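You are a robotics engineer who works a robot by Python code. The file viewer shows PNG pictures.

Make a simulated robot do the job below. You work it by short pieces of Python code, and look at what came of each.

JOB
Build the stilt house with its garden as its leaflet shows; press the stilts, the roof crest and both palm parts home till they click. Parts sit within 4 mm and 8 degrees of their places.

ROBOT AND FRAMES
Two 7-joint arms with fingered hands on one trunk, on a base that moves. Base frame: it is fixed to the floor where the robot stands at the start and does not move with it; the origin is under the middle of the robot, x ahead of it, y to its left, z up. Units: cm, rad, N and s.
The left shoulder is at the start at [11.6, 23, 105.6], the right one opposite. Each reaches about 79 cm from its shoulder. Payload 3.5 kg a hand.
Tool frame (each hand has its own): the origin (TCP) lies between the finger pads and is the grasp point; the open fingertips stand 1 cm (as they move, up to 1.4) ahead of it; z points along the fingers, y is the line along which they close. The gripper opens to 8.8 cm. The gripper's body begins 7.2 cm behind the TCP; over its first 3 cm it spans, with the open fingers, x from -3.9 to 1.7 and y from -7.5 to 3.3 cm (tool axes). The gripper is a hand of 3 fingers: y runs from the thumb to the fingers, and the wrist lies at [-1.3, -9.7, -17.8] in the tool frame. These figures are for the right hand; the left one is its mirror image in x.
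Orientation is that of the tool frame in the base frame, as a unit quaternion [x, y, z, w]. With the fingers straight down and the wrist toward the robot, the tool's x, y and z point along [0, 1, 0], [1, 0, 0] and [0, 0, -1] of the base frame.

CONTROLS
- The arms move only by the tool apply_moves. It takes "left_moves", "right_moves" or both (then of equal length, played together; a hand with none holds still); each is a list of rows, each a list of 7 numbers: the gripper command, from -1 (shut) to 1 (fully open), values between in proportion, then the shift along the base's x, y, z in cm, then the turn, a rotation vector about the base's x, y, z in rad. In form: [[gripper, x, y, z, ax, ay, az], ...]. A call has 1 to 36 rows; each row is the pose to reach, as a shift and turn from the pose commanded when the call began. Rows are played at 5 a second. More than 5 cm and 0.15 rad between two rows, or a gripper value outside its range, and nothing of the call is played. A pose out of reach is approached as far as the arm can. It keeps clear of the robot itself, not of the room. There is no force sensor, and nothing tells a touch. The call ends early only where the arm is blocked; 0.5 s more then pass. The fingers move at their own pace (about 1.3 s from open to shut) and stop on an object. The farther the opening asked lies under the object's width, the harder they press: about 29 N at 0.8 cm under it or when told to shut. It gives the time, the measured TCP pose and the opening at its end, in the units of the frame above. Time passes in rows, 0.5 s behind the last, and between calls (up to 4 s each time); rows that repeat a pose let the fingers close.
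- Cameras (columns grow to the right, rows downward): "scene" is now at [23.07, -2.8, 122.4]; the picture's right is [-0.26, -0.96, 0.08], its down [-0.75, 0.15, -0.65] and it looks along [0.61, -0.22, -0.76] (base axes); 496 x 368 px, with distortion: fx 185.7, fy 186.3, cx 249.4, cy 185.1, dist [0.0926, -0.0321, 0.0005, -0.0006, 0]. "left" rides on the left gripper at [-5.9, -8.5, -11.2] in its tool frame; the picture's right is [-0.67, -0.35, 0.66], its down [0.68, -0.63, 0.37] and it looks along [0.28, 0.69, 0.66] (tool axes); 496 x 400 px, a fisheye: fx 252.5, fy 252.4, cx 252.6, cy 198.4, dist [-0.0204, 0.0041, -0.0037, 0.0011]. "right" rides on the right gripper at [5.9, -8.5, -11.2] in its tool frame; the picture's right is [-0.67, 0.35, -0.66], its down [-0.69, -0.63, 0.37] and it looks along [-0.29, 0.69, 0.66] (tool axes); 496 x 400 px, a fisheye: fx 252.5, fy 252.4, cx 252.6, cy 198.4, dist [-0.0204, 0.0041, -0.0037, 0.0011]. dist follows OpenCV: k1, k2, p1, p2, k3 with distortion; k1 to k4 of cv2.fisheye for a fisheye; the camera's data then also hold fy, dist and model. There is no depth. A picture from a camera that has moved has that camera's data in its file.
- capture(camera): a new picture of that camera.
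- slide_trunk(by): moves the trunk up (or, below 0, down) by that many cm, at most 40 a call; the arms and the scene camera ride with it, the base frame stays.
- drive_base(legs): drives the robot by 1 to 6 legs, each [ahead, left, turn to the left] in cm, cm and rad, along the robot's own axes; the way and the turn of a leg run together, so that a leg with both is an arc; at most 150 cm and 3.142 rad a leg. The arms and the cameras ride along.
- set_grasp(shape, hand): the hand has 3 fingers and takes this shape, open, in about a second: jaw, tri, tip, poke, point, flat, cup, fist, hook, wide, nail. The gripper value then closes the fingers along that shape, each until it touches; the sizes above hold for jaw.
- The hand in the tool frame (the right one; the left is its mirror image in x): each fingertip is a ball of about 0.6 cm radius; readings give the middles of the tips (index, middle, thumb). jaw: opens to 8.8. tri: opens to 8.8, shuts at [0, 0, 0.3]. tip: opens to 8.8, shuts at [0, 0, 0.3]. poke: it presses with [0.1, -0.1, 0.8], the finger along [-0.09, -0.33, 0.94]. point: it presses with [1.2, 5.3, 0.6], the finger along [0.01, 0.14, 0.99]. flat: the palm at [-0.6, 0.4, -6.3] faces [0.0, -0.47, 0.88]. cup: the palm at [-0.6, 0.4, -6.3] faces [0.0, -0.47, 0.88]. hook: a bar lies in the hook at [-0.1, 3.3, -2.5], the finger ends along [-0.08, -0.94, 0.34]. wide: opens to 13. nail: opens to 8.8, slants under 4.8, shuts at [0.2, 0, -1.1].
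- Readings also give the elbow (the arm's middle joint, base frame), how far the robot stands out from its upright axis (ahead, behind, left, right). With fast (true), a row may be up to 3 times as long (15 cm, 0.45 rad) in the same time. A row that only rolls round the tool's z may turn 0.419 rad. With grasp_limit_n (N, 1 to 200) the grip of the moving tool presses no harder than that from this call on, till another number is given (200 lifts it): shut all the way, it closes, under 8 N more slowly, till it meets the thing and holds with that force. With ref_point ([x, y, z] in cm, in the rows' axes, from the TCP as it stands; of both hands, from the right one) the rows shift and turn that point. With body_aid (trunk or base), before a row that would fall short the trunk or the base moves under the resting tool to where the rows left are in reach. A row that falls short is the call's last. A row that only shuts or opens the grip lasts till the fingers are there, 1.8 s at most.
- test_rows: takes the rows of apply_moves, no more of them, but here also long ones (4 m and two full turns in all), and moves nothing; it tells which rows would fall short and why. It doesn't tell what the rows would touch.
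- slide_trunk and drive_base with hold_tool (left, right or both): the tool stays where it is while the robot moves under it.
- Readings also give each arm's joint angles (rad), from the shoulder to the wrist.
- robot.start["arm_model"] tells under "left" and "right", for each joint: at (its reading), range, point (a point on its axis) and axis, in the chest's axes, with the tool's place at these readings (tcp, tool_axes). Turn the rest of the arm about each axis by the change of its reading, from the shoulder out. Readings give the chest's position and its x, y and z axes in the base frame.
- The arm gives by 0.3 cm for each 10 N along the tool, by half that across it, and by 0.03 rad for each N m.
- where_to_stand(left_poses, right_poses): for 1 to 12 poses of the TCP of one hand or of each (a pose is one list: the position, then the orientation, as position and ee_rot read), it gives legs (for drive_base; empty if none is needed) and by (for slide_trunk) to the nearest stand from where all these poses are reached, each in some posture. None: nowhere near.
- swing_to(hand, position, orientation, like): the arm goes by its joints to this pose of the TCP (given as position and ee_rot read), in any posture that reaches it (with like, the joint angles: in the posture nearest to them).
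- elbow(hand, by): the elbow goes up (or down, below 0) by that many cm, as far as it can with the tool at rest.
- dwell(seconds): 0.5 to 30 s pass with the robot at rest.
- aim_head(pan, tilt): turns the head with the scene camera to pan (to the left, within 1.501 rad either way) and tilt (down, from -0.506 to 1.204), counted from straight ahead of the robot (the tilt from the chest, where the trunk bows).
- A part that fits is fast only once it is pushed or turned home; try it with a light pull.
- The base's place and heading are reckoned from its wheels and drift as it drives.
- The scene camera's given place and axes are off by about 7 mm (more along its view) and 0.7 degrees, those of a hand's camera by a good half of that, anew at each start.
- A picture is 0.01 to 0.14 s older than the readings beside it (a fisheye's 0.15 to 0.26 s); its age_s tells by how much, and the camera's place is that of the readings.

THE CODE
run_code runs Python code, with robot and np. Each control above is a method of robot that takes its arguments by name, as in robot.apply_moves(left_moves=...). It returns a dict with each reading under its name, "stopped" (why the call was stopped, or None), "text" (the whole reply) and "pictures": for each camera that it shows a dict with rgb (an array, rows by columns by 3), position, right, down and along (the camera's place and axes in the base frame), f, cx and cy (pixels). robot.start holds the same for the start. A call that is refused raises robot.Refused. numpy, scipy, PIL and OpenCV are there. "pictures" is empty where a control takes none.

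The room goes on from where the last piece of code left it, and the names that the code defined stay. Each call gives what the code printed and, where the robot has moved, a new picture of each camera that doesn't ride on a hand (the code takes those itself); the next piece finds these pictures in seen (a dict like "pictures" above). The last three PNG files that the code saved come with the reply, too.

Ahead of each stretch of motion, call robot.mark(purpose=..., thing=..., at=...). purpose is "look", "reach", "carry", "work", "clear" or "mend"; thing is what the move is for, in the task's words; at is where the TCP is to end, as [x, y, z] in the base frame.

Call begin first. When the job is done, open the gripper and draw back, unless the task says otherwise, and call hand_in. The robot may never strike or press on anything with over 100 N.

Request:
begin()

```text
The code runs in /workdir/runs/start0.
t: 0.0
left_position: [55.16, -3.95, 115.91]
left_ee_rot: [0.707, 0.707, 0.001, -0.001]
left_width: 8.77
left_shape: jaw
left_fingertips: [[-0.49, 4.91, 0.15], [0.91, 5.04, 0.31], [-0.06, -5.01, 0.04]]
left_joint angles: [2.386, 0.597, -1.162, 1.262, 2.182, -2.154, 1.918]
left_elbow: [36.84, 22.4, 122.64]
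right_position: [36.3, -42.82, 111.77]
right_ee_rot: [0.707, 0.707, 0.0, -0.002]
right_width: 8.75
right_shape: jaw
right_fingertips: [[0.45, 4.97, 0.17], [-0.91, 5.01, 0.32], [0.02, -4.97, 0.13]]
right_joint angles: [-0.414, 1.655, 1.599, 1.957, 2.569, -2.197, 1.23]
right_elbow: [9.04, -53.86, 109.21]
trunk travel left (down, up): [-12.5, 33.0]
robot x, y, heading: [-0.2, -0.23, 0.001]
stands out: [61.6, 23.8, 30.0, 60.5]
chest position: [5.86, -0.21, 103.82]
chest axes: [[0.9586, 0.0005, -0.2847], [0.0, 1.0, 0.0018], [0.2847, -0.0017, 0.9586]]
head pan, tilt: [-0.274, 0.585]
at 0 s; pictures: scene
```

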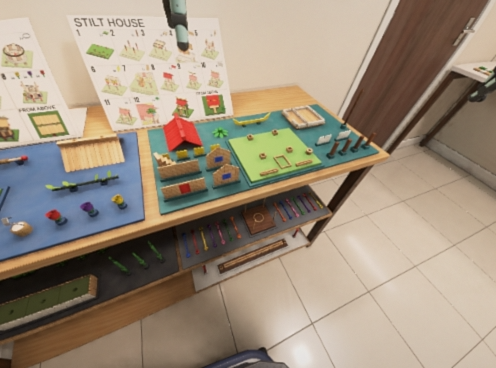

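```python
import cv2, os
from PIL import Image
print(robot.start.keys())
p=robot.start['pictures']['scene']
print({k:(v if k!='rgb' else v.shape) for k,v in p.items()})
def save(img,name,scale=1,box=None):
    if box is not None:
        x0,y0,x1,y1=box; img=img[y0:y1,x0:x1]
    im=Image.fromarray(np.ascontiguousarray(img))
    im=im.resize((int(im.width*scale),int(im.height*scale)),Image.LANCZOS)
    im.save(name)
save(p['rgb'],'s0.png',4,(60,0,400,230))
L=robot.capture(camera='left'); R=robot.capture(camera='right')
print(L.keys()); print(L['text'])
save(L['pictures']['left']['rgb'],'l0.png',2)
save(R['pictures']['right']['rgb'],'r0.png',2)
print(robot.start['arm_model'])
```

```text
dict_keys(['stopped', 'text', 't', 'left_position', 'left_ee_rot', 'left_width', 'left_shape', 'left_fingertips', 'left_joint angles', 'left_elbow', 'right_position', 'right_ee_rot', 'right_width', 'right_shape', 'right_fingertips', 'right_joint angles', 'right_elbow', 'trunk travel left (down, up)', 'robot x, y, heading', 'stands out', 'chest position', 'chest axes', 'head pan, tilt', 'pictures', 'arm_model'])
{'position': array([ 23.07,  -2.8 , 122.4 ]), 'right': array([-0.259 , -0.9629,  0.0752]), 'down': array([-0.747 ,  0.1503, -0.6476]), 'along': array([ 0.6123, -0.2239, -0.7583]), 'f': 185.7, 'cx': 249.4, 'cy': 185.1, 'fy': 186.3, 'dist': array([ 0.0926, -0.0321,  0.0005, -0.0006,  0.    ]), 'model': 'radial', 'age_s': 0.116, 'rgb': (368, 496, 3)}
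dict_keys(['stopped', 'text', 'taken', 'pictures'])
taken
{'left': {'at': [2.38656, 0.59638, -1.16239, 1.26187, 2.18184, -2.15339, 1.91829], 'range': [[-1.15192, 2.96706], [-0.40143, 2.56563], [-2.56563, 2.56563], [0.03491, 2.51327], [-2.86234, 2.86234], [-2.86234, 2.86234], [-3.00197, 3.00197]], 'point': [[3.62, 17.48, 0.01], [4.98, 23.21, 3.3], [10.88, 23.88, 10.11], [24.33, 22.62, 26.54], [27.11, 15.38, 32.19], [28.99, -2.26, 40.13], [33.42, -2.27, 36.88]], 'axis': [[0.0005, -0.9558, -0.2939], [-0.7306, -0.2011, 0.6525], [-0.6528, -0.0742, -0.7539], [0.75, -0.2034, -0.6294], [-0.0969, 0.9075, -0.4087], [-0.8851, 0.2942, -0.3605], [-0.8057, 0.0018, 0.5923]], 'slides': [False, False, False, False, False, False, False], 'tcp': [43.37, -3.57, 25.88], 'tool_axes': [[0.0003, 1.0, -0.0026], [0.9579, 0.0004, 0.287], [0.287, -0.0026, -0.9579]]}, 'right': {'at': [-0.41434, 1.65527, 1.5989, 1.95617, 2.56878, -2.19807, 1.22976], 'range': [[-1.15192, 2.96706], [-0.40143, 2.56563], [-2.56563, 2.56563], [0.03491, 2.51327], [-2.86234, 2.86234], [-2.86234, 2.86234], [-3.00197, 3.00197]], 'point': [[3.61, -17.12, 0.07], [2.8, -23.81, 0.24], [2.01, -32.76, 1.17], [1.23, -53.46, 6.03], [4.78, -52.09, 14.83], [11.98, -43.68, 30.81], [16.41, -43.69, 27.55]], 'axis': [[-0.0015, -0.9548, 0.2971], [-0.9166, 0.1201, 0.3813], [-0.087, -0.9909, 0.103], [-0.9272, 0.1183, 0.3553], [0.3702, 0.4323, 0.8222], [0.8864, -0.2894, 0.3614], [0.8054, -0.0017, -0.5927]], 'slides': [False, False, False, False, False, False, False], 'tcp': [26.36, -42.45, 16.55], 'tool_axes': [[0.0006, 1.0, -0.0021], [0.9581, 0.0, 0.2865], [0.2865, -0.0022, -0.9581]]}}
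at 0 s; pictures: s0.png, l0.png, r0.png
```

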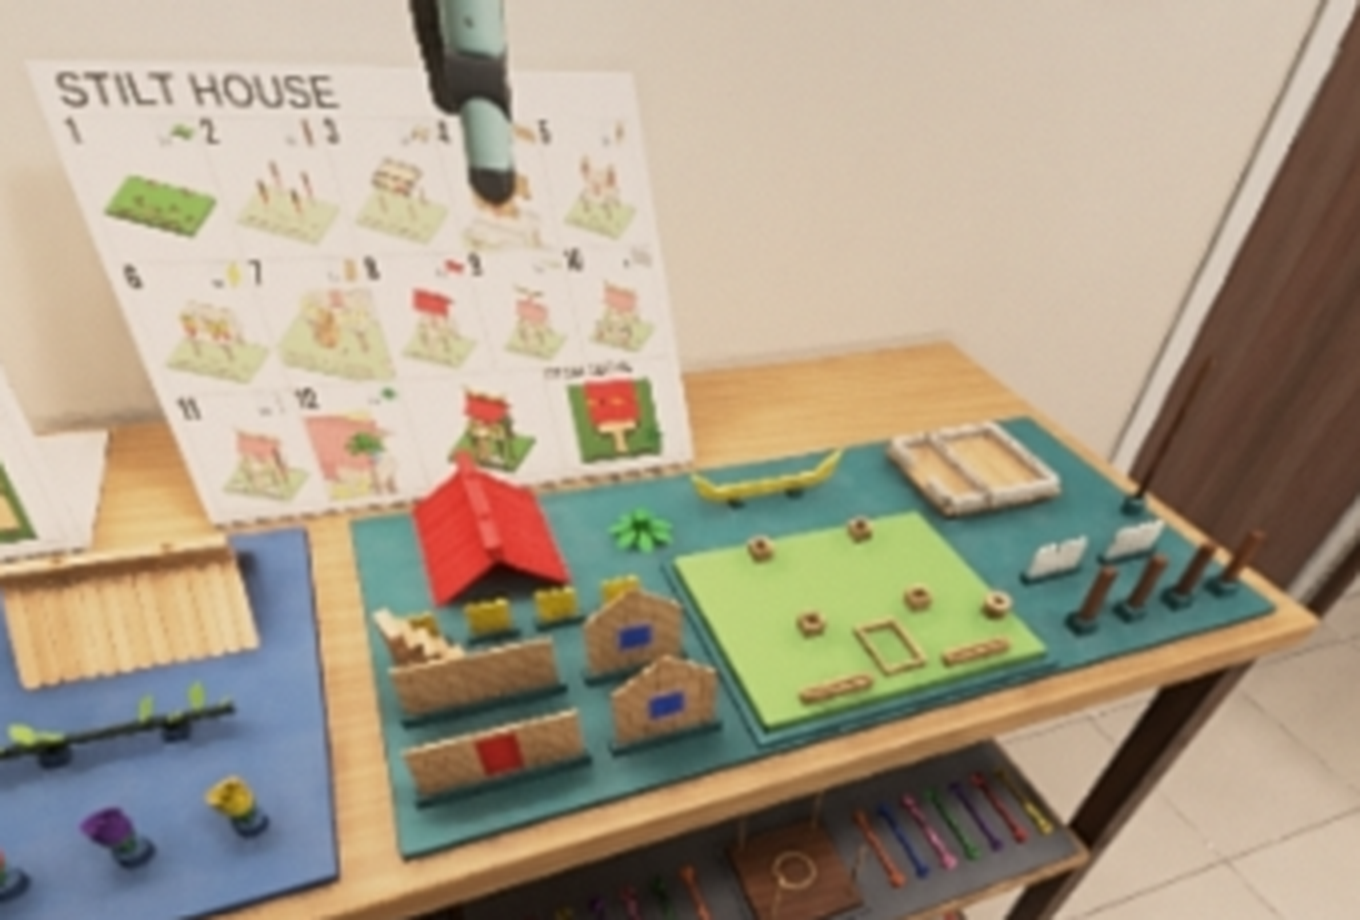

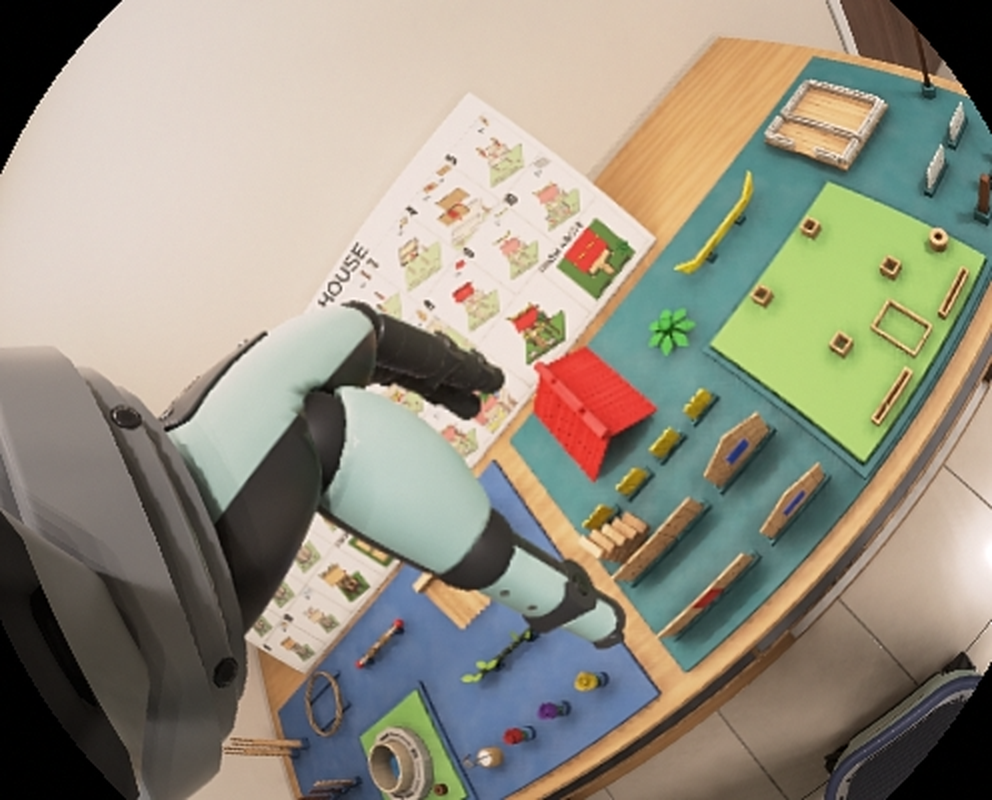

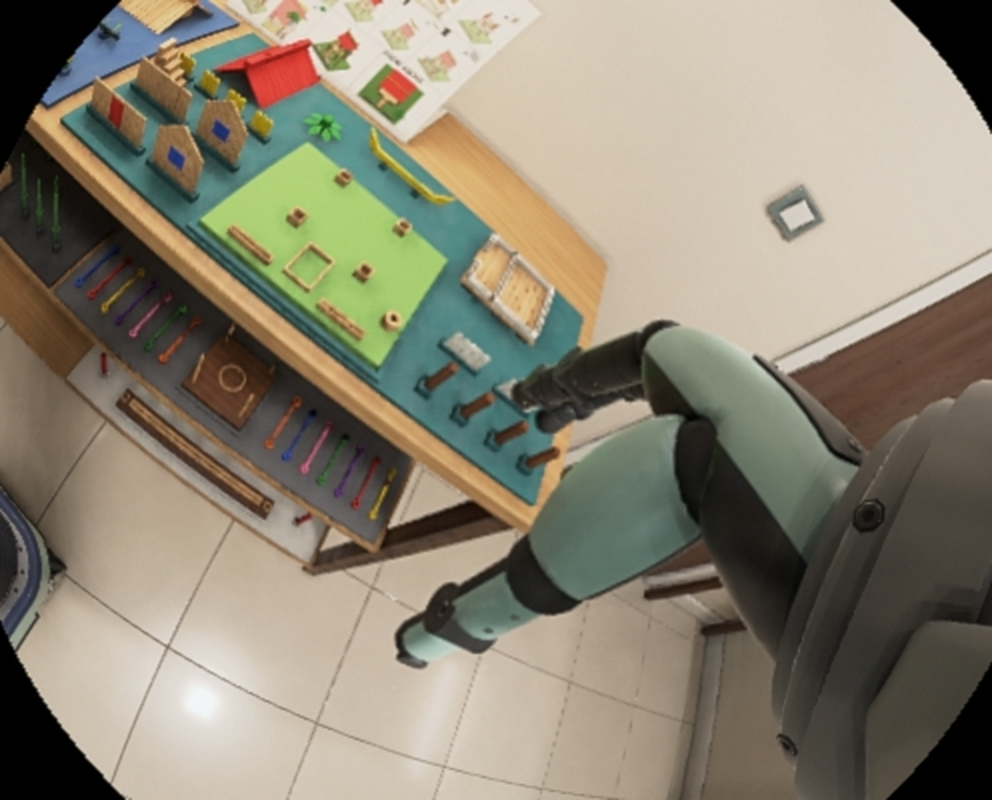

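```python
from scipy.spatial.transform import Rotation as Rot
from scipy.optimize import least_squares
import pickle
lib = r'''
import numpy as np, cv2
from PIL import Image, ImageDraw
from scipy.spatial.transform import Rotation as Rot
from scipy.optimize import least_squares
def camR(p):
    R=np.stack([p['right'],p['down'],p['along']],1).astype(float)
    u,s,vt=np.linalg.svd(R); return u@vt
def proj(p,X):
    X=np.asarray(X,float); sh=X.shape[:-1]; X=X.reshape(-1,3)
    c=(X-p['position'])@camR(p)
    d=p['dist']
    if p['model']=='radial':
        x=c[:,0]/c[:,2]; y=c[:,1]/c[:,2]; r2=x*x+y*y
        k=1+d[0]*r2+d[1]*r2*r2+d[4]*r2**3
        xd=x*k+2*d[2]*x*y+d[3]*(r2+2*x*x); yd=y*k+d[2]*(r2+2*y*y)+2*d[3]*x*y
    else:
        r=np.hypot(c[:,0],c[:,1]); th=np.arctan2(r,c[:,2]); t2=th*th
        td=th*(1+d[0]*t2+d[1]*t2**2+d[2]*t2**3+d[3]*t2**4)
        s=td/np.maximum(r,1e-9); xd=c[:,0]*s; yd=c[:,1]*s
    return np.stack([p['f']*xd+p['cx'],p['fy']*yd+p['cy']],-1).reshape(sh+(2,))
def ray(p,uv):
    uv=np.asarray(uv,float); sh=uv.shape[:-1]; uv=uv.reshape(-1,2)
    xd=(uv[:,0]-p['cx'])/p['f']; yd=(uv[:,1]-p['cy'])/p['fy']; d=p['dist']
    if p['model']=='radial':
        x=xd.copy(); y=yd.copy()
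        for i in range(30):
            r2=x*x+y*y; k=1+d[0]*r2+d[1]*r2*r2+d[4]*r2**3
            x=(xd-(2*d[2]*x*y+d[3]*(r2+2*x*x)))/k; y=(yd-(d[2]*(r2+2*y*y)+2*d[3]*x*y))/k
        c=np.stack([x,y,np.ones_like(x)],1)
    else:
        td=np.hypot(xd,yd); th=td.copy()
        for i in range(20):
            t2=th*th; th=td/(1+d[0]*t2+d[1]*t2**2+d[2]*t2**3+d[3]*t2**4)
        s=np.sin(th)/np.maximum(td,1e-9); c=np.stack([xd*s,yd*s,np.cos(th)],1)
    c/=np.linalg.norm(c,axis=1,keepdims=True)
    return (c@camR(p).T).reshape(sh+(3,))
def onz(p,uv,z):
    d=ray(p,uv); t=(z-p['position'][2])/d[...,2]
    return p['position']+d*t[...,None]
def tri(obs):
    A=np.zeros((3,3)); b=np.zeros(3)
    for p,uv in obs:
        d=ray(p,uv); M=np.eye(3)-np.outer(d,d); A+=M; b+=M@p['position']
    X=np.linalg.solve(A,b)
    return X,[np.round(proj(p,X)-np.array(uv),1) for p,uv in obs]
def save(img,name,scale=1,box=None):
    if box is not None:
        x0,y0,x1,y1=box; img=img[y0:y1,x0:x1]
    im=Image.fromarray(np.ascontiguousarray(img))
    im=im.resize((int(im.width*scale),int(im.height*scale)),Image.LANCZOS)
    im.save(name)
def crop(p,name,box,scale=None,pts=None,lines=None,step=10):
    # enlarged crop with pixel rulers; coordinates are pixel centres
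    img=p['rgb'] if isinstance(p,dict) else p
    x0,y0,x1,y1=[int(v) for v in box]
    x0=max(x0,0);y0=max(y0,0);x1=min(x1,img.shape[1]);y1=min(y1,img.shape[0])
    if scale is None: scale=max(1,int(min(1200/(x1-x0),1000/(y1-y0))))
    im=Image.fromarray(np.ascontiguousarray(img[y0:y1,x0:x1])).resize(((x1-x0)*scale,(y1-y0)*scale),Image.BICUBIC)
    dr=ImageDraw.Draw(im)
    T=lambda u,v:((u-x0+0.5)*scale,(v-y0+0.5)*scale)
    for u in range((x0//step+1)*step,x1,step):
        X=T(u,0)[0]; dr.line([X,0,X,8],fill=(255,255,0)); dr.text((X-8,9),str(u),fill=(255,0,255))
    for v in range((y0//step+1)*step,y1,step):
        Y=T(0,v)[1]; dr.line([0,Y,8,Y],fill=(255,255,0)); dr.text((10,Y-5),str(v),fill=(255,0,255))
    if lines is not None:
        for ln in lines:
            col=(255,0,255)
            if isinstance(ln,tuple): ln,col=ln
            ln=np.asarray(ln,float)
            pp=np.concatenate([np.linspace(ln[i],ln[i+1],6) for i in range(len(ln)-1)])
            q=proj(p,pp); dr.line([T(*a) for a in q],fill=col,width=1)
    if pts is not None:
        for q in proj(p,np.asarray(pts,float).reshape(-1,3)):
            X,Y=T(*q); dr.line([X-4,Y,X+4,Y],fill=(255,0,255)); dr.line([X,Y-4,X,Y+4],fill=(255,0,255))
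    if name: im.save(name)
    return im
def warp(p,O,U,V,ur,vr,ppc):
    # picture of the plane O+u*U+v*V ; u to the right, v downward
    us=np.arange(ur[0],ur[1],1/ppc); vs=np.arange(vr[0],vr[1],1/ppc)
    X=np.asarray(O,float)+us[None,:,None]*np.asarray(U,float)+vs[:,None,None]*np.asarray(V,float)
    q=proj(p,X).astype(np.float32)
    return cv2.remap(p['rgb'],q[...,0],q[...,1],cv2.INTER_CUBIC)
def ortho(p,z,xr,yr,ppc=20,name=None,grid=5,pts=None,lines=None):
    # x up, y to the left
    img=warp(p,[xr[1],yr[1],z],[0,-1,0],[-1,0,0],(0,yr[1]-yr[0]),(0,xr[1]-xr[0]),ppc)
    im=Image.fromarray(img); dr=ImageDraw.Draw(im)
    T=lambda x,y:((yr[1]-y)*ppc,(xr[1]-x)*ppc)
    for x in np.arange(np.ceil(xr[0]/grid)*grid,xr[1],grid):
        Y=T(x,0)[1]; dr.line([0,Y,10,Y],fill=(255,255,0)); dr.text((12,Y-5),'%g'%x,fill=(255,0,255))
        for y in np.arange(np.ceil(yr[0]/grid)*grid,yr[1],grid):
            X,Y=T(x,y); dr.line([X-2,Y,X+2,Y],fill=(255,255,255)); dr.line([X,Y-2,X,Y+2],fill=(255,255,255))
    for y in np.arange(np.ceil(yr[0]/grid)*grid,yr[1],grid):
        X=T(0,y)[0]; dr.line([X,0,X,10],fill=(255,255,0)); dr.text((X-8,12),'%g'%y,fill=(255,0,255))
    if pts is not None:
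        for q in pts:
            X,Y=T(q[0],q[1]); dr.line([X-5,Y,X+5,Y],fill=(255,0,255)); dr.line([X,Y-5,X,Y+5],fill=(255,0,255))
    if lines is not None:
        for ln in lines: dr.line([T(q[0],q[1]) for q in ln],fill=(255,0,255))
    if name: im.save(name)
    return im
def hcat(ims,name,vert=False):
    if vert:
        W=max(i.width for i in ims); H=sum(i.height+4 for i in ims)
    else:
        W=sum(i.width+4 for i in ims); H=max(i.height for i in ims)
    o=Image.new('RGB',(W,H)); k=0
    for i in ims:
        o.paste(i,(0,k) if vert else (k,0)); k+=(i.height if vert else i.width)+4
    if name: o.save(name)
    return o
'''
open('lib.py','w').write(lib); exec(lib)
np.set_printoptions(precision=2,suppress=True,linewidth=160)
S0=robot.start['pictures']['scene']; L0=L['pictures']['left']; R0=R['pictures']['right']
print({k:v for k,v in L0.items() if k!='rgb'})
s=lambda x,y:(60+x/4-0.5,y/4-0.5); h=lambda x,y:(x/2-0.5,y/2-0.5)
pts={'plate FL':[(S0,s(676,558)),(L0,h(711,346)),(R0,h(308,143))],
'plate FR':[(S0,s(920,514)),(L0,h(828,183)),(R0,h(446,260))],
'plate NR':[(S0,s(1046,648)),(L0,h(985,257)),(R0,h(378,364))],
'plate NL':[(S0,s(769,724)),(L0,h(864,459)),(R0,h(202,219))],
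'sock FL':[(S0,s(761,545)),(L0,h(762,294)),(R0,h(345,176))],
'sock NR':[(S0,s(919,595)),(L0,h(890,265)),(R0,h(365,270))],
'leaf BR':[(S0,s(692,463)),(L0,h(655,240)),(R0,h(405,141))],
'leaf TR':[(S0,s(632,73)),(L0,h(470,93))],
'leaf BL':[(S0,s(216,524)),(L0,h(440,490))],
'mat NL':[(S0,s(403,855)),(L0,h(686,668)),(R0,h(62,121))],
'table FR':[(S0,s(948,342)),(L0,h(720,38)),(R0,h(607,262))],
}
for k,o in pts.items(): print(k,*tri(o))
```

```text
{'position': array([ 46.71,  -9.94, 127.16]), 'right': array([-0.35, -0.67, -0.66]), 'down': array([-0.63,  0.69, -0.36]), 'along': array([ 0.69,  0.28, -0.66]), 'f': 252.5, 'cx': 252.6, 'cy': 198.4, 'fy': 252.4, 'dist': array([-0.02,  0.  , -0.  ,  0.  ]), 'model': 'fisheye', 'age_s': 0.196}
plate FL [ 77.17 -13.41  82.4 ] [array([1.6, 0.2]), array([-2.2,  0.9]), array([-0.3, -0. ])]
plate FR [ 79.97 -37.63  82.88] [array([ 0.8, -0.4]), array([-0.8,  1.4]), array([0.2, 0.1])]
plate NR [ 59.83 -40.13  83.13] [array([ 1.2, -0.2]), array([-1.1,  1.2]), array([ 0.1, -0.1])]
plate NL [ 56.95 -16.26  82.46] [array([ 1.7, -0.5]), array([-2.5,  1.9]), array([-0.2,  0.5])]
sock FL [ 76.12 -20.9   83.76] [array([1.9, 0. ]), array([-2.5,  1.7]), array([-0.1, -0. ])]
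sock NR [ 67.14 -32.04  83.91] [array([ 1.5, -0.2]), array([-1.6,  1.6]), array([ 0.1, -0.1])]
leaf BR [ 96.37 -18.95  80.55] [array([ 1.5, -0.9]), array([-2. ,  1.8]), array([-0.6,  0.9])]
leaf TR [113.72 -17.21 107.02] [array([2. , 0.8]), array([-2.3,  1.4])]
leaf BL [91.63 25.71 80.15] [array([-2.9, -1.6]), array([ 3. , -0.4])]
mat NL [52.91  8.59 79.69] [array([ 2.9, -0.2]), array([-3.3,  1.6]), array([-0.2,  0.5])]
table FR [120.49 -59.77  81.21] [array([ 1.7, -0.8]), array([-1.5,  1.1]), array([-0.8,  0.3])]
at 0 s; pictures: none, as the robot has not moved
```

```python
ortho(L0,81,(48,100),(-72,16),14,'o1.png')
ortho(R0,81,(48,100),(-72,16),14,'o2.png')
BL=np.array([91.3,24.,80.3]);BR=np.array([96.37,-18.95,80.55]);TR=np.array([113.72,-17.21,107.02])
U=(BR-BL)/np.linalg.norm(BR-BL); V=(BR-TR); V-=U*(V@U); print(np.linalg.norm(V)); V/=np.linalg.norm(V)
print(U,V,np.cross(U,V))
Image.fromarray(warp(L0,BR,U,V,(-50,3),(-35,3),22)).save('leaf.png')
```

```text
31.69385377228141
[ 0.12 -0.99  0.01] [-0.55 -0.07 -0.84] [ 0.83  0.09 -0.55]
at 0 s; pictures: o1.png, o2.png, leaf.png
```

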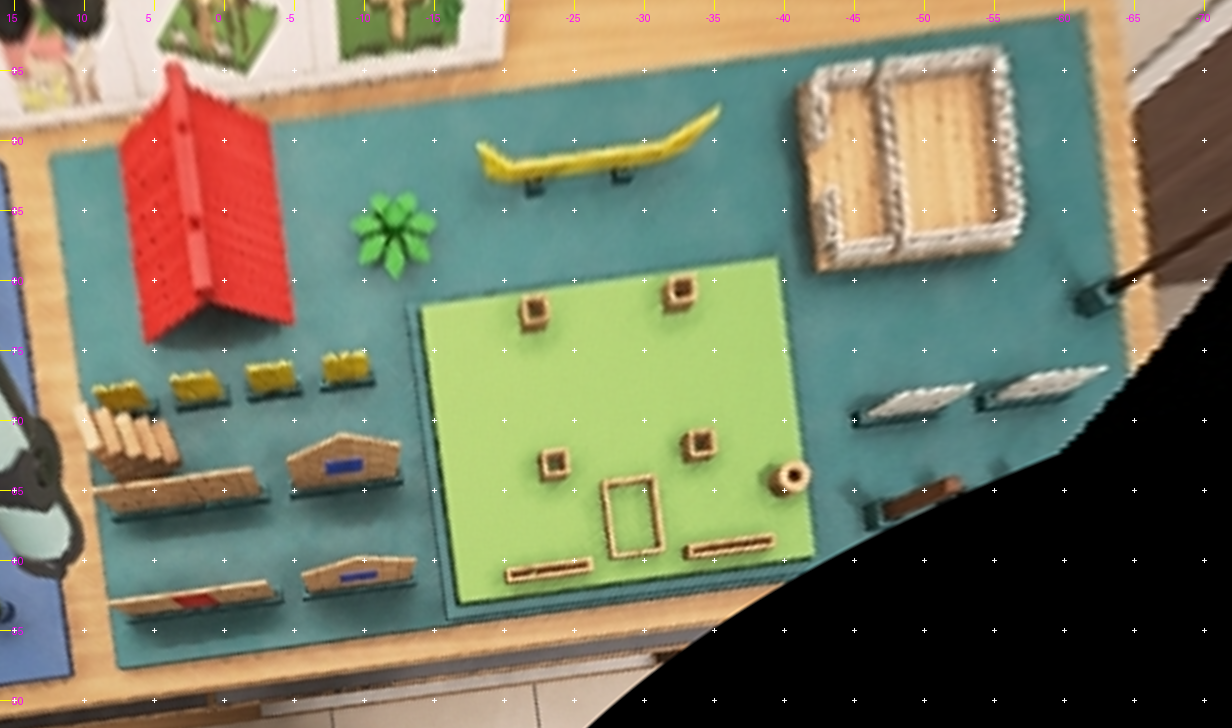

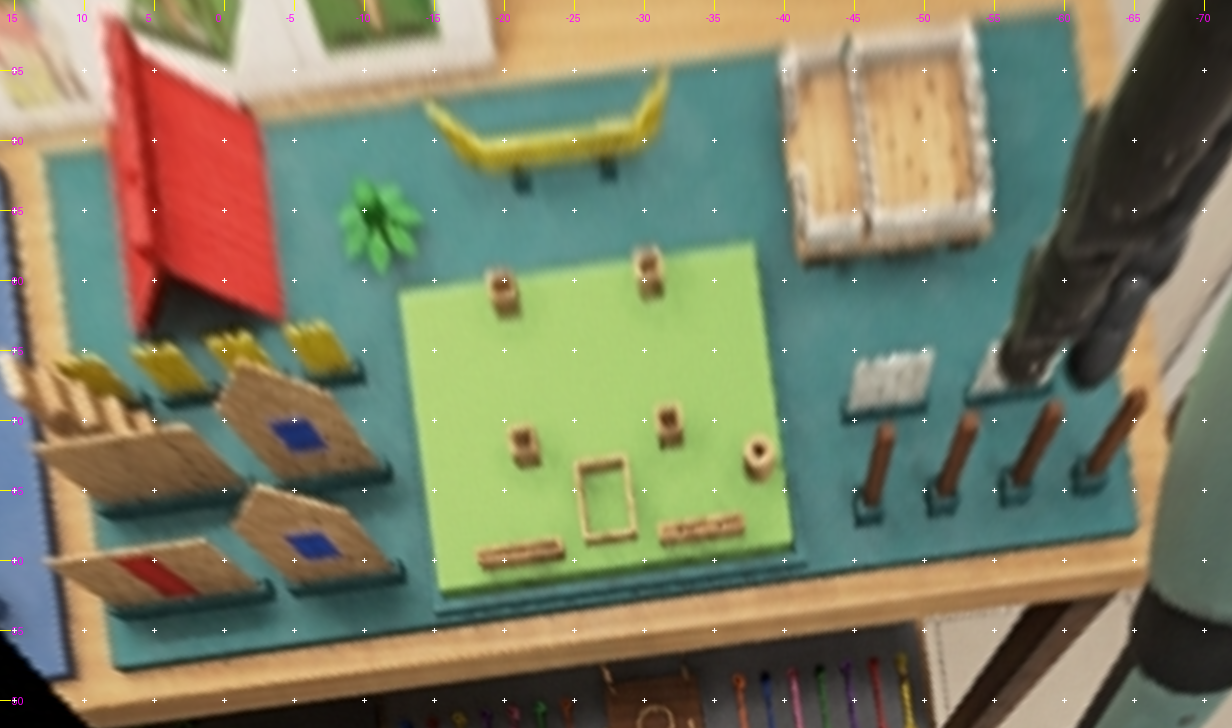

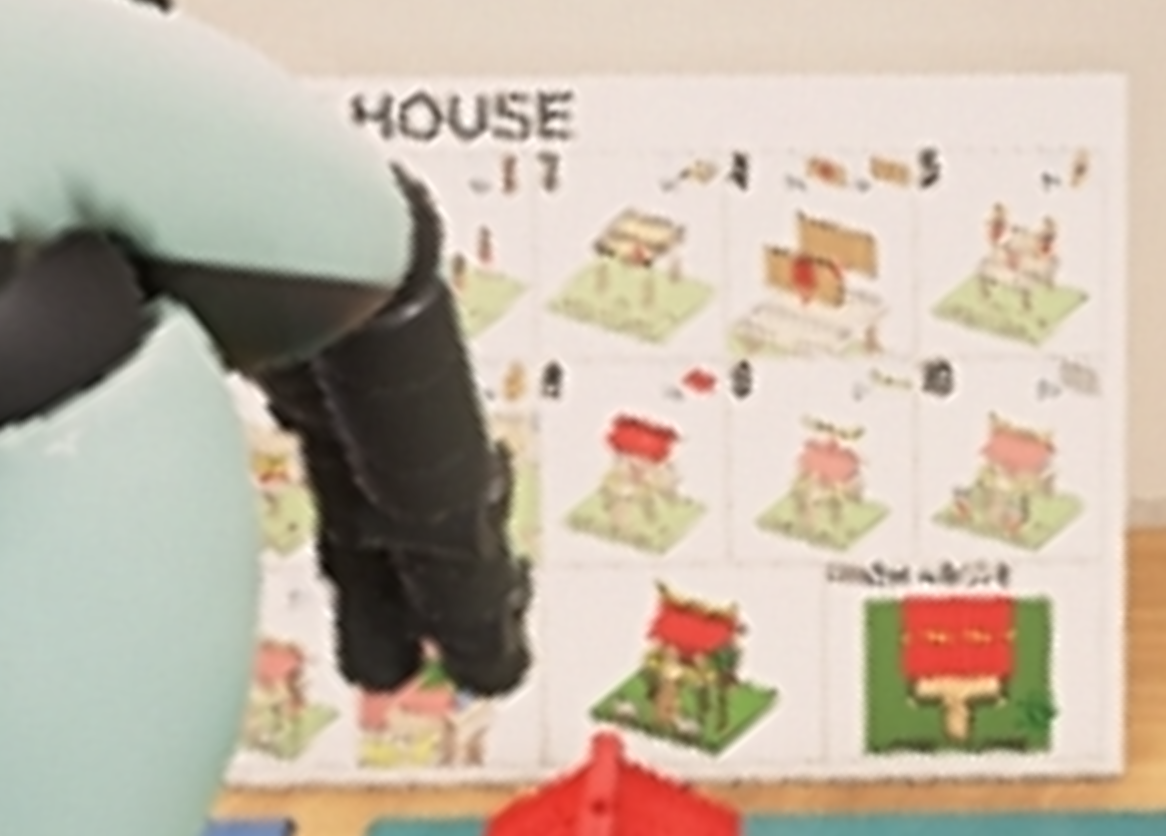

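```python
AM=robot.start['arm_model']
def fk(hand,q,chestp,chestR,full=False):
    m=AM[hand]; Rm=np.eye(3); t=np.zeros(3); pts=[]
    for i in range(7):
        a=np.array(m['axis'][i]); a=a/np.linalg.norm(a); p=np.array(m['point'][i])
        pts.append(Rm@p+t)
        Ri=Rot.from_rotvec(a*(q[i]-m['at'][i])).as_matrix()
        t=Rm@(p-Ri@p)+t; Rm=Rm@Ri
    P=chestR@(Rm@np.array(m['tcp'])+t)+chestp; RR=chestR@Rm@np.array(m['tool_axes']).T
    if full: return P,RR,np.array(pts)@chestR.T+chestp
    return P,RR
st=robot.start
cp=np.array(st['chest position']); cR=np.array(st['chest axes']).T
for hd in('left','right'):
    P,RR,pp=fk(hd,st[hd+'_joint angles'],cp,cR,True); print(P,Rot.from_matrix(RR).as_quat()); print(pp)
    print('wrist pts in tool',(pp[4:]-P)@RR)
for z in (10,20,30): print(z,onz(S0,(262,349),z),onz(S0,(205,366),z))
print('shelf',tri([(S0,(333,214)),(R0,h(379,550))]), tri([(S0,(309,243)),(R0,h(311,565))]))
print('edge',tri([(S0,s(1314,620)),(R0,h(528,527))]))
TH=0.124
def Rz(a): return Rot.from_rotvec([0,0,a]).as_matrix()
RD=np.array([[0,1,0],[1,0,0],[0,0,-1.]]).T
def pose(p,yaw): return list(map(float,p))+list(map(float,Rot.from_matrix(Rz(yaw)@RD).as_quat()))
print(robot.where_to_stand(left_poses=[pose([58,2,85],TH),pose([84,2,86],TH+1.57),pose([72,-26,105],TH),pose([88,-24,85],TH)],right_poses=[pose([88,-48,83],TH),pose([63,-46,88],TH),pose([77,-60,95],TH),pose([58,-23,85],TH)])['text'])
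```

```text
[ 54.82  -3.77 116.27] [0.71 0.71 0.   0.  ]
[[  9.33  17.27 102.83]
 [ 11.57  23.   105.61]
 [ 19.17  23.66 110.45]
 [ 36.75  22.4  122.37]
 [ 41.02  15.15 126.98]
 [ 45.1   -2.49 134.03]
 [ 48.42  -2.49 129.65]]
wrist pts in tool [[ 18.92 -13.76 -10.75]
 [  1.27  -9.68 -17.78]
 [  1.27  -6.37 -13.4 ]]
[ 35.83 -42.64 112.11] [0.71 0.71 0.   0.  ]
[[  9.34 -17.33 102.83]
 [  8.61 -24.02 103.21]
 [  8.12 -32.97 104.31]
 [  8.75 -53.68 109.15]
 [ 14.66 -52.32 116.58]
 [ 26.1  -43.92 129.86]
 [ 29.42 -43.92 125.48]]
wrist pts in tool [[ -9.67 -21.17  -4.53]
 [ -1.27  -9.69 -17.78]
 [ -1.27  -6.38 -13.39]]
10 [ 20.46 -16.73  10.  ] [21.88  7.96 10.  ]
20 [ 20.69 -15.49  20.  ] [21.99  7.   20.  ]
30 [ 20.92 -14.25  30.  ] [22.1   6.04 30.  ]
shelf (array([ 61.74, -65.06,  40.72]), [array([-0.5, -1. ]), array([-0.8,  1.2])]) (array([ 62.72, -65.13,   1.88]), [array([-0.4, -0.8]), array([-0.6,  0.9])])
edge (array([ 58.46, -64.53,  82.67]), [array([0.5, 1.2]), array([ 1. , -1.6])])
legs: [[22.5, -45.0, 0.0]]
by: 0.0
at 0 s; pictures: scene
```

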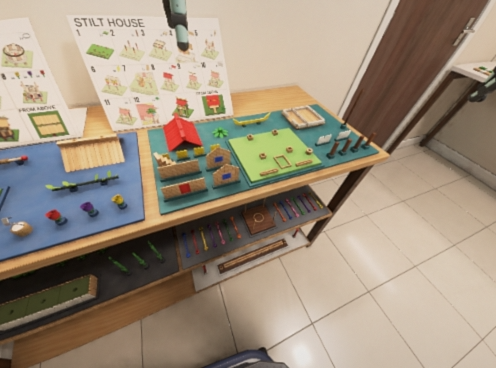

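```python
def ik(hand,P,RR,q0,chestp,chestR,w=1e-3,elbow_z=None):
    rg=np.array(AM[hand]['range']); q0=np.clip(q0,rg[:,0]+0.011,rg[:,1]-0.011)
    def f(q):
        p,r,pp=fk(hand,q,chestp,chestR,True)
        e=[(p-P)/10,Rot.from_matrix(r@RR.T).as_rotvec(),w*(q-q0)]
        if elbow_z is not None: e.append([0.002*(pp[3,2]-elbow_z)])
        return np.concatenate(e)
    o=least_squares(f,q0,bounds=(rg[:,0]+0.01,rg[:,1]-0.01),max_nfev=60)
    p,r,pp=fk(hand,o.x,chestp,chestR,True)
    return o.x,np.linalg.norm(p-P),np.linalg.norm(Rot.from_matrix(r@RR.T).as_rotvec()),pp
tests={'left':[(-8.3,30,86,0),(-8.3,19.7,87,0),(6.5,17,83,0),(18,27,86,-90),(3,0,102,0),(3,5,97,-90),(3,-5,97,-90),(15,14,83,0),(-6,0,90,0),(-6,0,90,-90),(3,32,87,0),(-5,-10,103,-30)],
'right':[(-8,-18,87,0),(-8,-34,87,0),(8,5,89,0),(16,-22,83,-90),(16,-22,83,90),(16,-22,83,0),(2,0,92,90),(2,0,92,0),(18.7,0,83,0),(-9,6,85,0),(3,0,106,0),(5,-36,95,0)]}
for D in (44,49):
  print('D',D)
  for hd in tests:
    q0=np.array(st['right_joint angles'])
    if hd=='left': q0=q0*np.array([1,1,-1,1,-1,1,1])
    for u,v,z,yw in tests[hd]:
        q,e,er,pp=ik(hd,np.array([D+u,v,z]),Rz(np.radians(yw))@RD,np.array(st[hd+'_joint angles']),np.array([6.06,0,103.82]),cR,elbow_z=108)
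        print(hd,(u,v,z,yw),q,'%.1f %.2f'%(e,er),pp[3])
```

```text
D 44
left (-8.3, 30, 86, 0) [ 0.28  2.56 -0.35  2.5   1.77 -0.33  1.01] 1.3 0.26 [ 14.69  41.67 127.  ]
left (-8.3, 19.7, 87, 0) [ 0.99  1.01 -0.35  2.5   2.59 -2.85  2.61] 1.8 0.36 [30.33 45.15 92.85]
left (6.5, 17, 83, 0) [ 1.7   1.27 -1.48  2.29  1.31 -1.5   2.02] 0.0 0.00 [ 33.08  44.98 108.  ]
left (18, 27, 86, -90) [ 1.71  1.16 -1.47  1.11  2.85 -1.52 -0.96] 0.0 0.00 [ 35.36  42.62 107.15]
left (3, 0, 102, 0) [ 1.85  0.6  -0.82  1.99  2.39 -2.82  2.8 ] 0.0 0.00 [ 41.89  27.1  108.06]
left (3, 5, 97, -90) [ 1.72  1.06 -0.99  1.91  2.35 -1.39  0.07] 0.0 0.00 [ 37.02  40.23 107.98]
left (3, -5, 97, -90) [ 1.83  0.76 -1.05  1.75  2.2  -1.37  0.22] 0.0 0.00 [ 40.99  31.63 107.98]
left (15, 14, 83, 0) [ 1.78  1.08 -1.53  1.92  1.34 -1.36  1.83] 0.0 0.00 [ 37.03  40.22 107.99]
left (-6, 0, 90, 0) [ 1.91  0.61 -1.25  2.36  2.06 -2.39  2.99] 0.0 0.00 [ 41.87  26.59 108.72]
left (-6, 0, 90, -90) [ 1.77  1.   -1.22  2.24  1.94 -1.06  0.36] 0.0 0.00 [ 38.16  38.39 107.99]
left (3, 32, 87, 0) [ 0.55  1.75 -0.25  2.34  1.49 -1.26  1.4 ] 0.0 0.00 [ 16.94  53.26 108.02]
left (-5, -10, 103, -30) [ 1.92  0.35 -0.78  1.98  2.12 -2.48  2.27] 0.0 0.00 [ 41.85  19.4  108.02]
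right (-8, -18, 87, 0) [-1.14  2.36  1.57  2.5   1.77 -1.61  2.1 ] 1.1 0.22 [ 26.76 -45.47 113.64]
right (-8, -34, 87, 0) [-1.14  1.59  1.31  2.5   1.55 -1.06  1.16] 0.5 0.09 [  5.1  -52.79 111.42]
right (8, 5, 89, 0) [-1.14  2.56  1.45  2.15  0.92 -0.62  2.04] 8.4 0.67 [ 30.89 -41.54 112.85]
right (16, -22, 83, -90) [-1.14  2.56  1.32  1.76  1.77 -1.4   2.94] 3.1 0.53 [ 30.9  -41.69 112.49]
right (16, -22, 83, 90) [-1.14  2.56  1.15  1.43  2.85 -0.83 -1.22] 1.4 0.23 [ 30.86 -41.92 112.08]
right (16, -22, 83, 0) [-1.14  2.56  1.25  1.75  1.36 -0.91  1.52] 0.2 0.02 [ 30.89 -41.79 112.31]
right (2, 0, 92, 90) [-1.14  2.56  1.55  2.04  2.17 -0.51 -0.32] 2.5 0.30 [ 30.87 -41.45 113.11]
right (2, 0, 92, 0) [-1.09  2.56  1.57  2.27  1.29 -0.99  2.03] 3.5 0.48 [ 30.68 -41.17 114.1 ]
right (18.7, 0, 83, 0) [-1.14  2.56  1.28  1.94  0.68 -0.45  2.05] 11.6 0.59 [ 30.9  -41.75 112.38]
right (-9, 6, 85, 0) [-1.14  2.56  1.17  2.5   2.85  0.65 -0.67] 7.0 0.90 [ 30.87 -41.89 112.13]
right (3, 0, 106, 0) [-0.68  2.56  1.57  2.09  1.8  -1.13  1.85] 2.6 0.43 [ 27.53 -39.37 121.09]
right (5, -36, 95, 0) [ 0.35  1.73  0.21  2.13  1.83 -1.44  1.15] 0.0 0.00 [ 15.81 -53.09 108.  ]
D 49
left (-8.3, 30, 86, 0) [ 0.13  2.56 -0.19  2.5   0.99 -0.43  1.88] 0.4 0.06 [ 17.13  41.26 126.66]
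left (-8.3, 19.7, 87, 0) [ 0.92  0.93 -0.3   2.5   2.28 -2.85  2.46] 0.8 0.16 [29.73 44.03 89.96]
left (6.5, 17, 83, 0) [ 1.72  1.21 -1.5   2.09  1.31 -1.39  1.87] 0.0 0.00 [ 34.38  43.62 107.99]
left (18, 27, 86, -90) [ 1.69  0.89 -1.31  0.61  2.85 -1.81 -0.96] 0.0 0.00 [ 39.55  36.14 104.51]
left (3, 0, 102, 0) [ 1.85  0.62 -0.85  1.83  2.07 -2.53  2.4 ] 0.0 0.00 [ 41.85  27.48 108.02]
left (3, 5, 97, -90) [ 1.75  0.99 -1.03  1.68  2.4  -1.45 -0.07] 0.0 0.00 [ 38.26  38.21 107.98]
left (3, -5, 97, -90) [ 1.84  0.71 -1.07  1.53  2.27 -1.41  0.05] 0.0 0.00 [ 41.41  29.95 107.98]
left (15, 14, 83, 0) [ 1.81  0.99 -1.56  1.69  1.38 -1.24  1.66] 0.0 0.00 [ 38.35  38.04 107.99]
left (-6, 0, 90, 0) [ 1.87  0.67 -1.24  2.24  1.89 -2.24  2.71] 0.0 0.00 [ 41.65  28.77 108.01]
left (-6, 0, 90, -90) [ 1.78  0.98 -1.25  2.06  2.05 -1.07  0.16] 0.0 0.00 [ 38.48  37.82 107.98]
left (3, 32, 87, 0) [ 1.12  1.69 -0.83  2.18  1.48 -1.23  1.35] 0.0 0.00 [ 21.    52.25 108.03]
left (-5, -10, 103, -30) [ 1.9   0.41 -0.81  1.85  1.96 -2.28  1.99] 0.0 0.00 [ 42.03  21.02 108.01]
right (-8, -18, 87, 0) [-1.14  2.34  1.48  2.5   1.45 -1.5   2.12] 0.1 0.02 [ 26.13 -46.07 113.45]
right (-8, -34, 87, 0) [-0.56  1.67  0.82  2.45  1.47 -1.21  1.31] 0.0 0.00 [  9.47 -53.66 108.  ]
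right (8, 5, 89, 0) [-1.14  2.56  1.43  2.06  0.84 -0.54  2.02] 10.2 0.68 [ 30.9  -41.56 112.78]
right (16, -22, 83, -90) [-1.14  2.56  1.28  1.67  1.65 -1.17  2.81] 4.4 0.66 [ 30.9  -41.75 112.38]
right (16, -22, 83, 90) [-1.14  2.56  1.13  1.42  2.85 -0.62 -1.36] 3.1 0.41 [ 30.85 -41.95 112.03]
right (16, -22, 83, 0) [-1.14  2.56  1.18  1.64  1.25 -0.62  1.44] 1.8 0.18 [ 30.87 -41.88 112.15]
right (2, 0, 92, 90) [-1.14  2.56  1.5   1.95  2.22 -0.42 -0.5 ] 3.7 0.40 [ 30.88 -41.49 112.99]
right (2, 0, 92, 0) [-1.14  2.56  1.56  2.15  1.2  -0.87  1.93] 4.3 0.52 [ 30.86 -41.44 113.15]
right (18.7, 0, 83, 0) [-1.14  2.56  1.27  1.86  0.61 -0.4   2.07] 14.2 0.61 [ 30.9  -41.76 112.37]
right (-9, 6, 85, 0) [-1.14  2.56  1.4   2.39  0.89 -0.7   2.24] 8.0 0.69 [ 30.9  -41.59 112.71]
right (3, 0, 106, 0) [-0.78  2.56  1.57  2.    1.66 -1.01  1.76] 3.3 0.50 [ 28.54 -39.74 119.56]
right (5, -36, 95, 0) [-1.14  2.05  1.53  1.87  1.79 -1.16  1.02] 0.0 0.00 [ 18.73 -50.32 113.58]
at 0 s; pictures: none, as the robot has not moved
```

```python
robot.mark(purpose='reach',thing='stilt house kit',at=[55,-4,124])
r=robot.slide_trunk(by=8); print(r['text'])
```

```text
t: 1.5
left_position: [55.27, -3.99, 123.85]
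left_ee_rot: [0.707, 0.708, -0.001, -0.004]
left_width: 8.77
left_shape: jaw
left_fingertips: [[-0.49, 4.91, 0.15], [0.91, 5.04, 0.31], [-0.06, -5.01, 0.04]]
left_joint angles: [2.304, 0.546, -1.307, 1.127, 2.143, -1.941, 1.716]
left_elbow: [33.0, 21.5, 132.23]
right_position: [36.31, -42.79, 119.67]
right_ee_rot: [0.707, 0.707, 0.0, -0.002]
right_width: 8.76
right_shape: jaw
right_fingertips: [[0.45, 4.97, 0.17], [-0.91, 5.01, 0.32], [0.02, -4.97, 0.13]]
right_joint angles: [-0.314, 1.714, 1.274, 1.916, 2.436, -2.042, 1.124]
right_elbow: [6.96, -53.35, 119.02]
trunk travel left (down, up): [-20.5, 25.0]
robot x, y, heading: [-0.21, -0.23, 0.001]
stands out: [61.7, 23.0, 29.7, 60.3]
chest position: [2.34, -0.17, 112.67]
chest axes: [[0.9858, 0.0003, -0.1682], [0.0, 1.0, 0.002], [0.1682, -0.002, 0.9858]]
head pan, tilt: [-0.274, 0.585]
at 2 s; pictures: scene
```

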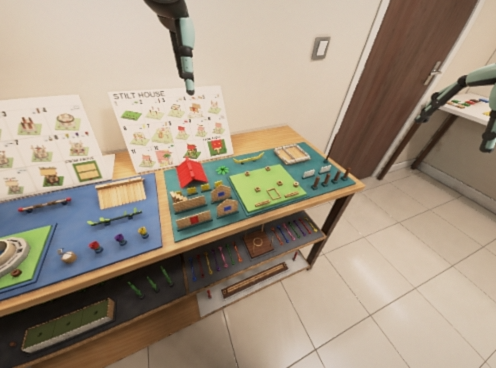

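```python
PICS={'S0':S0,'L0':L0,'R0':R0,'S1':seen['scene']}
PICS['L1']=robot.capture(camera='left')['pictures']['left']; PICS['R1']=robot.capture(camera='right')['pictures']['right']
cp=np.array(r['chest position'])+[0.2,0.2,0]; cR=np.array(r['chest axes']).T
QL=np.array([1.4,1.2,-1.1,2.0,1.5,-1.4,1.6])
print(AM['left']['axis'],AM['right']['axis'])
for hd,q in(('left',QL),('right',QL),('right',QL*[1,1,-1,1,-1,1,-1]),('right',QL*[1,1,1,1,1,1,1])):
    P,RR,pp=fk(hd,q,cp,cR,True); print(hd,P,RR[:,1],RR[:,2],pp[3])
for D in (43,46):
  print('D',D)
  for hd in tests:
    for u,v,z,yw in tests[hd]:
        q,e,er,pp=ik(hd,np.array([D+u,v,z]),Rz(np.radians(yw))@RD,QL,cp,cR,elbow_z=112)
        print(hd,(u,v,z,yw),q,'%.1f %.2f'%(e,er),pp[3])
```

```text
[[0.0005, -0.9558, -0.2939], [-0.7306, -0.2011, 0.6525], [-0.6528, -0.0742, -0.7539], [0.75, -0.2034, -0.6294], [-0.0969, 0.9075, -0.4087], [-0.8851, 0.2942, -0.3605], [-0.8057, 0.0018, 0.5923]] [[-0.0015, -0.9548, 0.2971], [-0.9166, 0.1201, 0.3813], [-0.087, -0.9909, 0.103], [-0.9272, 0.1183, 0.3553], [0.3702, 0.4323, 0.8222], [0.8864, -0.2894, 0.3614], [0.8054, -0.0017, -0.5927]]
left [53.77 16.92 96.87] [ 1.   -0.05 -0.03] [-0.04 -0.14 -0.99] [ 29.41  45.42 114.25]
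right [ 53.77 -16.51  96.85] [ 1.    0.05 -0.03] [-0.04  0.14 -0.99] [ 29.4  -45.01 114.22]
right [-12.02 -51.21 130.04] [-0.31 -0.85 -0.42] [-0.91  0.4  -0.14] [ 25.73 -47.87 116.45]
right [ 53.77 -16.51  96.85] [ 1.    0.05 -0.03] [-0.04  0.14 -0.99] [ 29.4  -45.01 114.22]
D 43
left (-8.3, 30, 86, 0) [-0.06  1.31 -0.04  2.5   1.2  -1.43  1.34] 0.6 0.10 [  6.6   53.33 103.81]
left (-8.3, 19.7, 87, 0) [ 0.39  0.55 -0.29  2.5   1.73 -2.85  2.04] 1.2 0.19 [16.76 38.35 87.27]
left (6.5, 17, 83, 0) [ 1.42  1.09 -1.58  2.1   1.01 -1.35  2.02] 0.0 0.00 [ 31.34  43.33 111.99]
left (18, 27, 86, -90) [ 1.45  0.91 -1.47  0.8   2.85 -1.49 -1.16] 0.0 0.00 [ 34.47  38.74 110.76]
left (3, 0, 102, 0) [ 1.57  0.58 -0.98  2.01  1.86 -2.42  2.46] 0.0 0.00 [ 38.15  28.87 112.02]
left (3, 5, 97, -90) [ 1.43  0.95 -1.06  1.85  2.16 -1.27 -0.09] 0.0 0.00 [ 33.85  39.93 111.99]
left (3, -5, 97, -90) [ 1.55  0.67 -1.13  1.69  2.03 -1.23  0.06] 0.0 0.00 [ 37.54  31.57 111.99]
left (15, 14, 83, 0) [ 1.52  0.9  -1.6   1.72  1.11 -1.18  1.81] 0.0 0.00 [ 34.93  38.09 111.99]
left (-6, 0, 90, 0) [ 1.62  0.55 -1.46  2.28  1.61 -2.18  2.82] 0.0 0.00 [ 38.36  27.45 112.01]
left (-6, 0, 90, -90) [ 1.49  0.89 -1.37  2.13  1.7  -0.92  0.23] 0.0 0.00 [ 35.03  37.92 111.99]
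left (3, 32, 87, 0) [ 0.72  1.55 -0.81  2.22  1.12 -1.15  1.45] 0.0 0.00 [ 16.66  52.93 112.01]
left (-5, -10, 103, -30) [ 1.63  0.36 -0.97  2.03  1.74 -2.18  2.06] 0.0 0.00 [ 38.57  22.01 112.01]
right (-8, -18, 87, 0) [ 0.44  0.56 -0.38  2.5   1.69 -2.85  2.11] 1.2 0.17 [ 17.91 -37.82  87.67]
right (-8, -34, 87, 0) [-0.18  2.08 -0.24  2.5   0.63 -0.76  1.91] 0.0 0.00 [ 11.66 -50.68 124.78]
right (8, 5, 89, 0) [ 1.65  0.46 -1.45  1.7   1.38 -1.72  2.21] 0.0 0.00 [ 38.58 -24.39 112.  ]
right (16, -22, 83, -90) [ 1.85  0.55 -2.16  1.16  2.2  -1.66  2.99] 0.0 0.00 [ 38.38 -25.93 117.05]
right (16, -22, 83, 90) [ 1.49  0.92 -1.65  1.02  2.85 -1.22 -1.21] 0.0 0.00 [ 34.45 -38.46 111.4 ]
right (16, -22, 83, 0) [ 1.42  1.09 -1.54  1.71  1.1  -1.03  1.58] 0.0 0.00 [ 31.45 -42.78 111.99]
right (2, 0, 92, 90) [ 1.5   0.85 -1.28  1.83  2.   -1.03 -0.09] 0.0 0.00 [ 35.63 -36.29 111.98]
right (2, 0, 92, 0) [ 1.59  0.63 -1.34  2.07  1.51 -2.    2.42] 0.0 0.00 [ 37.88 -29.8  112.  ]
right (18.7, 0, 83, 0) [ 1.67  0.45 -1.69  1.28  1.28 -1.16  1.82] 0.0 0.00 [ 38.59 -24.07 111.98]
right (-9, 6, 85, 0) [ 1.72  0.28 -1.65  2.11  1.53 -2.06  2.96] 0.0 0.00 [ 38.26 -18.63 112.  ]
right (3, 0, 106, 0) [ 1.57  0.54 -0.83  1.98  2.08 -2.69  2.59] 0.0 0.00 [ 38.31 -27.42 112.05]
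right (5, -36, 95, 0) [ 0.49  1.55 -0.28  2.11  1.51 -1.31  1.15] 0.0 0.00 [ 14.36 -53.12 112.01]
D 46
left (-8.3, 30, 86, 0) [ 0.3   1.57 -0.5   2.5   0.98 -1.28  1.64] 0.0 0.00 [ 11.99  53.99 111.01]
left (-8.3, 19.7, 87, 0) [ 0.26 -0.39  0.08  2.5   0.57 -2.44  0.6 ] 0.4 0.05 [10.97 12.51 84.54]
left (6.5, 17, 83, 0) [ 1.44  1.06 -1.57  1.98  1.03 -1.27  1.92] 0.0 0.00 [ 32.07  42.44 111.99]
left (18, 27, 86, -90) [ 1.48  0.6  -1.31  0.2   2.85 -1.81 -1.21] 0.0 0.01 [ 37.44  30.39 108.53]
left (3, 0, 102, 0) [ 1.57  0.58 -0.97  1.91  1.76 -2.3   2.3 ] 0.0 0.00 [ 38.14  28.91 112.02]
left (3, 5, 97, -90) [ 1.46  0.91 -1.07  1.71  2.21 -1.3  -0.17] 0.0 0.00 [ 34.64  38.62 111.98]
left (3, -5, 97, -90) [ 1.56  0.63 -1.13  1.55  2.09 -1.26 -0.05] 0.0 0.00 [ 37.83  30.43 111.99]
left (15, 14, 83, 0) [ 1.54  0.85 -1.61  1.57  1.15 -1.1   1.71] 0.0 0.00 [ 35.68  36.61 111.99]
left (-6, 0, 90, 0) [ 1.61  0.58 -1.44  2.2   1.53 -2.08  2.66] 0.0 0.00 [ 38.2   28.57 112.  ]
left (-6, 0, 90, -90) [ 1.5   0.88 -1.36  2.02  1.8  -0.93  0.09] 0.0 0.00 [ 35.27  37.46 111.99]
left (3, 32, 87, 0) [ 0.88  1.5  -0.94  2.12  1.15 -1.12  1.41] 0.0 0.00 [ 18.9   52.15 112.01]
left (-5, -10, 103, -30) [ 1.63  0.38 -0.97  1.95  1.67 -2.08  1.92] 0.0 0.00 [ 38.6   22.77 112.01]
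right (-8, -18, 87, 0) [ 0.36  0.44 -0.31  2.5   1.25 -2.58  1.68] 0.3 0.04 [ 15.51 -34.89  85.33]
right (-8, -34, 87, 0) [-0.11  1.59 -0.05  2.42  1.07 -1.12  1.39] 0.0 0.00 [  7.77 -54.02 112.  ]
right (8, 5, 89, 0) [ 1.65  0.45 -1.44  1.58  1.36 -1.64  2.09] 0.0 0.00 [ 38.6  -23.94 112.  ]
right (16, -22, 83, -90) [ 1.66  0.53 -1.81  0.94  2.03 -1.91  2.97] 0.0 0.00 [ 38.42 -26.52 111.99]
right (16, -22, 83, 90) [ 1.45  0.77 -1.53  0.72  2.85 -1.41 -1.19] 0.0 0.00 [ 35.95 -34.89 109.09]
right (16, -22, 83, 0) [ 1.46  1.02 -1.56  1.56  1.16 -0.96  1.48] 0.0 0.00 [ 32.77 -41.1  111.99]
right (2, 0, 92, 90) [ 1.52  0.81 -1.28  1.69  2.09 -1.06 -0.2 ] 0.0 0.00 [ 36.15 -35.15 111.98]
right (2, 0, 92, 0) [ 1.59  0.64 -1.33  1.97  1.46 -1.9   2.29] 0.0 0.00 [ 37.85 -29.91 112.  ]
right (18.7, 0, 83, 0) [ 1.7   0.39 -1.74  1.1   1.36 -1.05  1.67] 0.0 0.00 [ 38.58 -22.01 111.98]
right (-9, 6, 85, 0) [ 1.71  0.33 -1.64  2.05  1.47 -1.98  2.82] 0.0 0.00 [ 38.45 -20.09 112.  ]
right (3, 0, 106, 0) [ 1.57  0.54 -0.83  1.88  1.92 -2.53  2.37] 0.0 0.00 [ 38.3  -27.47 112.03]
right (5, -36, 95, 0) [ 0.69  1.52 -0.47  2.    1.51 -1.29  1.12] 0.0 0.00 [ 16.91 -52.42 112.01]
at 2 s; pictures: none, as the robot has not moved
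```

```python
robot.mark(purpose='reach',thing='stilt house kit',at=[78,-30,124])
r=robot.drive_base(legs=[[21.6,-33.3,0.123]]); print(r['text'])
robot.mark(purpose='look',thing='garden plate',at=r['left_position'])
r=robot.aim_head(pan=0.0,tilt=0.85); print(r['text'])
PICS['L2']=robot.capture(camera='left')['pictures']['left']; PICS['R2']=robot.capture(camera='right')['pictures']['right']
PICS['S2']=robot.capture(camera='scene')['pictures']['scene']
save(PICS['L2']['rgb'],'l0.png',2);save(PICS['R2']['rgb'],'r0.png',2); save(PICS['S2']['rgb'],'s0.png',4,(80,40,420,290))
```

```text
t: 4.1
left_position: [78.89, -29.15, 124.19]
left_ee_rot: [0.663, 0.749, -0.001, 0.001]
left_width: 8.77
left_shape: jaw
left_fingertips: [[-0.49, 4.91, 0.15], [0.91, 5.04, 0.31], [-0.06, -5.01, 0.04]]
left_joint angles: [2.306, 0.553, -1.306, 1.138, 2.142, -1.939, 1.721]
left_elbow: [53.36, -6.43, 132.35]
right_position: [64.41, -69.88, 119.91]
right_ee_rot: [0.664, 0.748, 0.002, 0.001]
right_width: 8.76
right_shape: jaw
right_fingertips: [[0.45, 4.97, 0.17], [-0.91, 5.01, 0.32], [0.02, -4.97, 0.13]]
right_joint angles: [-0.314, 1.712, 1.281, 1.92, 2.442, -2.049, 1.131]
right_elbow: [36.38, -84.31, 118.95]
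trunk travel left (down, up): [-20.4, 25.0]
robot x, y, heading: [23.79, -31.92, 0.119]
stands out: [61.4, 24.2, 29.9, 60.1]
chest position: [25.96, -31.67, 112.64]
chest axes: [[0.9791, 0.1171, -0.1662], [-0.1187, 0.9929, 0.0001], [0.165, 0.0196, 0.9861]]
head pan, tilt: [-0.274, 0.585]
t: 5.3
left_position: [79.08, -29.38, 124.04]
left_ee_rot: [0.663, 0.749, 0.0, -0.001]
left_width: 8.77
left_shape: jaw
left_fingertips: [[-0.49, 4.91, 0.15], [0.91, 5.04, 0.31], [-0.06, -5.01, 0.04]]
left_joint angles: [2.306, 0.55, -1.306, 1.133, 2.142, -1.939, 1.719]
left_elbow: [53.67, -6.48, 132.08]
right_position: [64.9, -70.27, 119.75]
right_ee_rot: [0.664, 0.748, 0.001, -0.001]
right_width: 8.76
right_shape: jaw
right_fingertips: [[0.45, 4.97, 0.17], [-0.91, 5.01, 0.32], [0.02, -4.97, 0.13]]
right_joint angles: [-0.314, 1.712, 1.279, 1.916, 2.44, -2.046, 1.127]
right_elbow: [36.38, -84.31, 118.95]
trunk travel left (down, up): [-20.4, 25.0]
robot x, y, heading: [23.77, -31.89, 0.119]
stands out: [61.6, 24.2, 29.7, 60.3]
chest position: [26.12, -31.94, 112.66]
chest axes: [[0.9788, 0.1173, -0.1678], [-0.1186, 0.9929, 0.0018], [0.1669, 0.0182, 0.9858]]
head pan, tilt: [-0.002, 0.85]
at 5 s; pictures: scene, l0.png, r0.png, s0.png
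```

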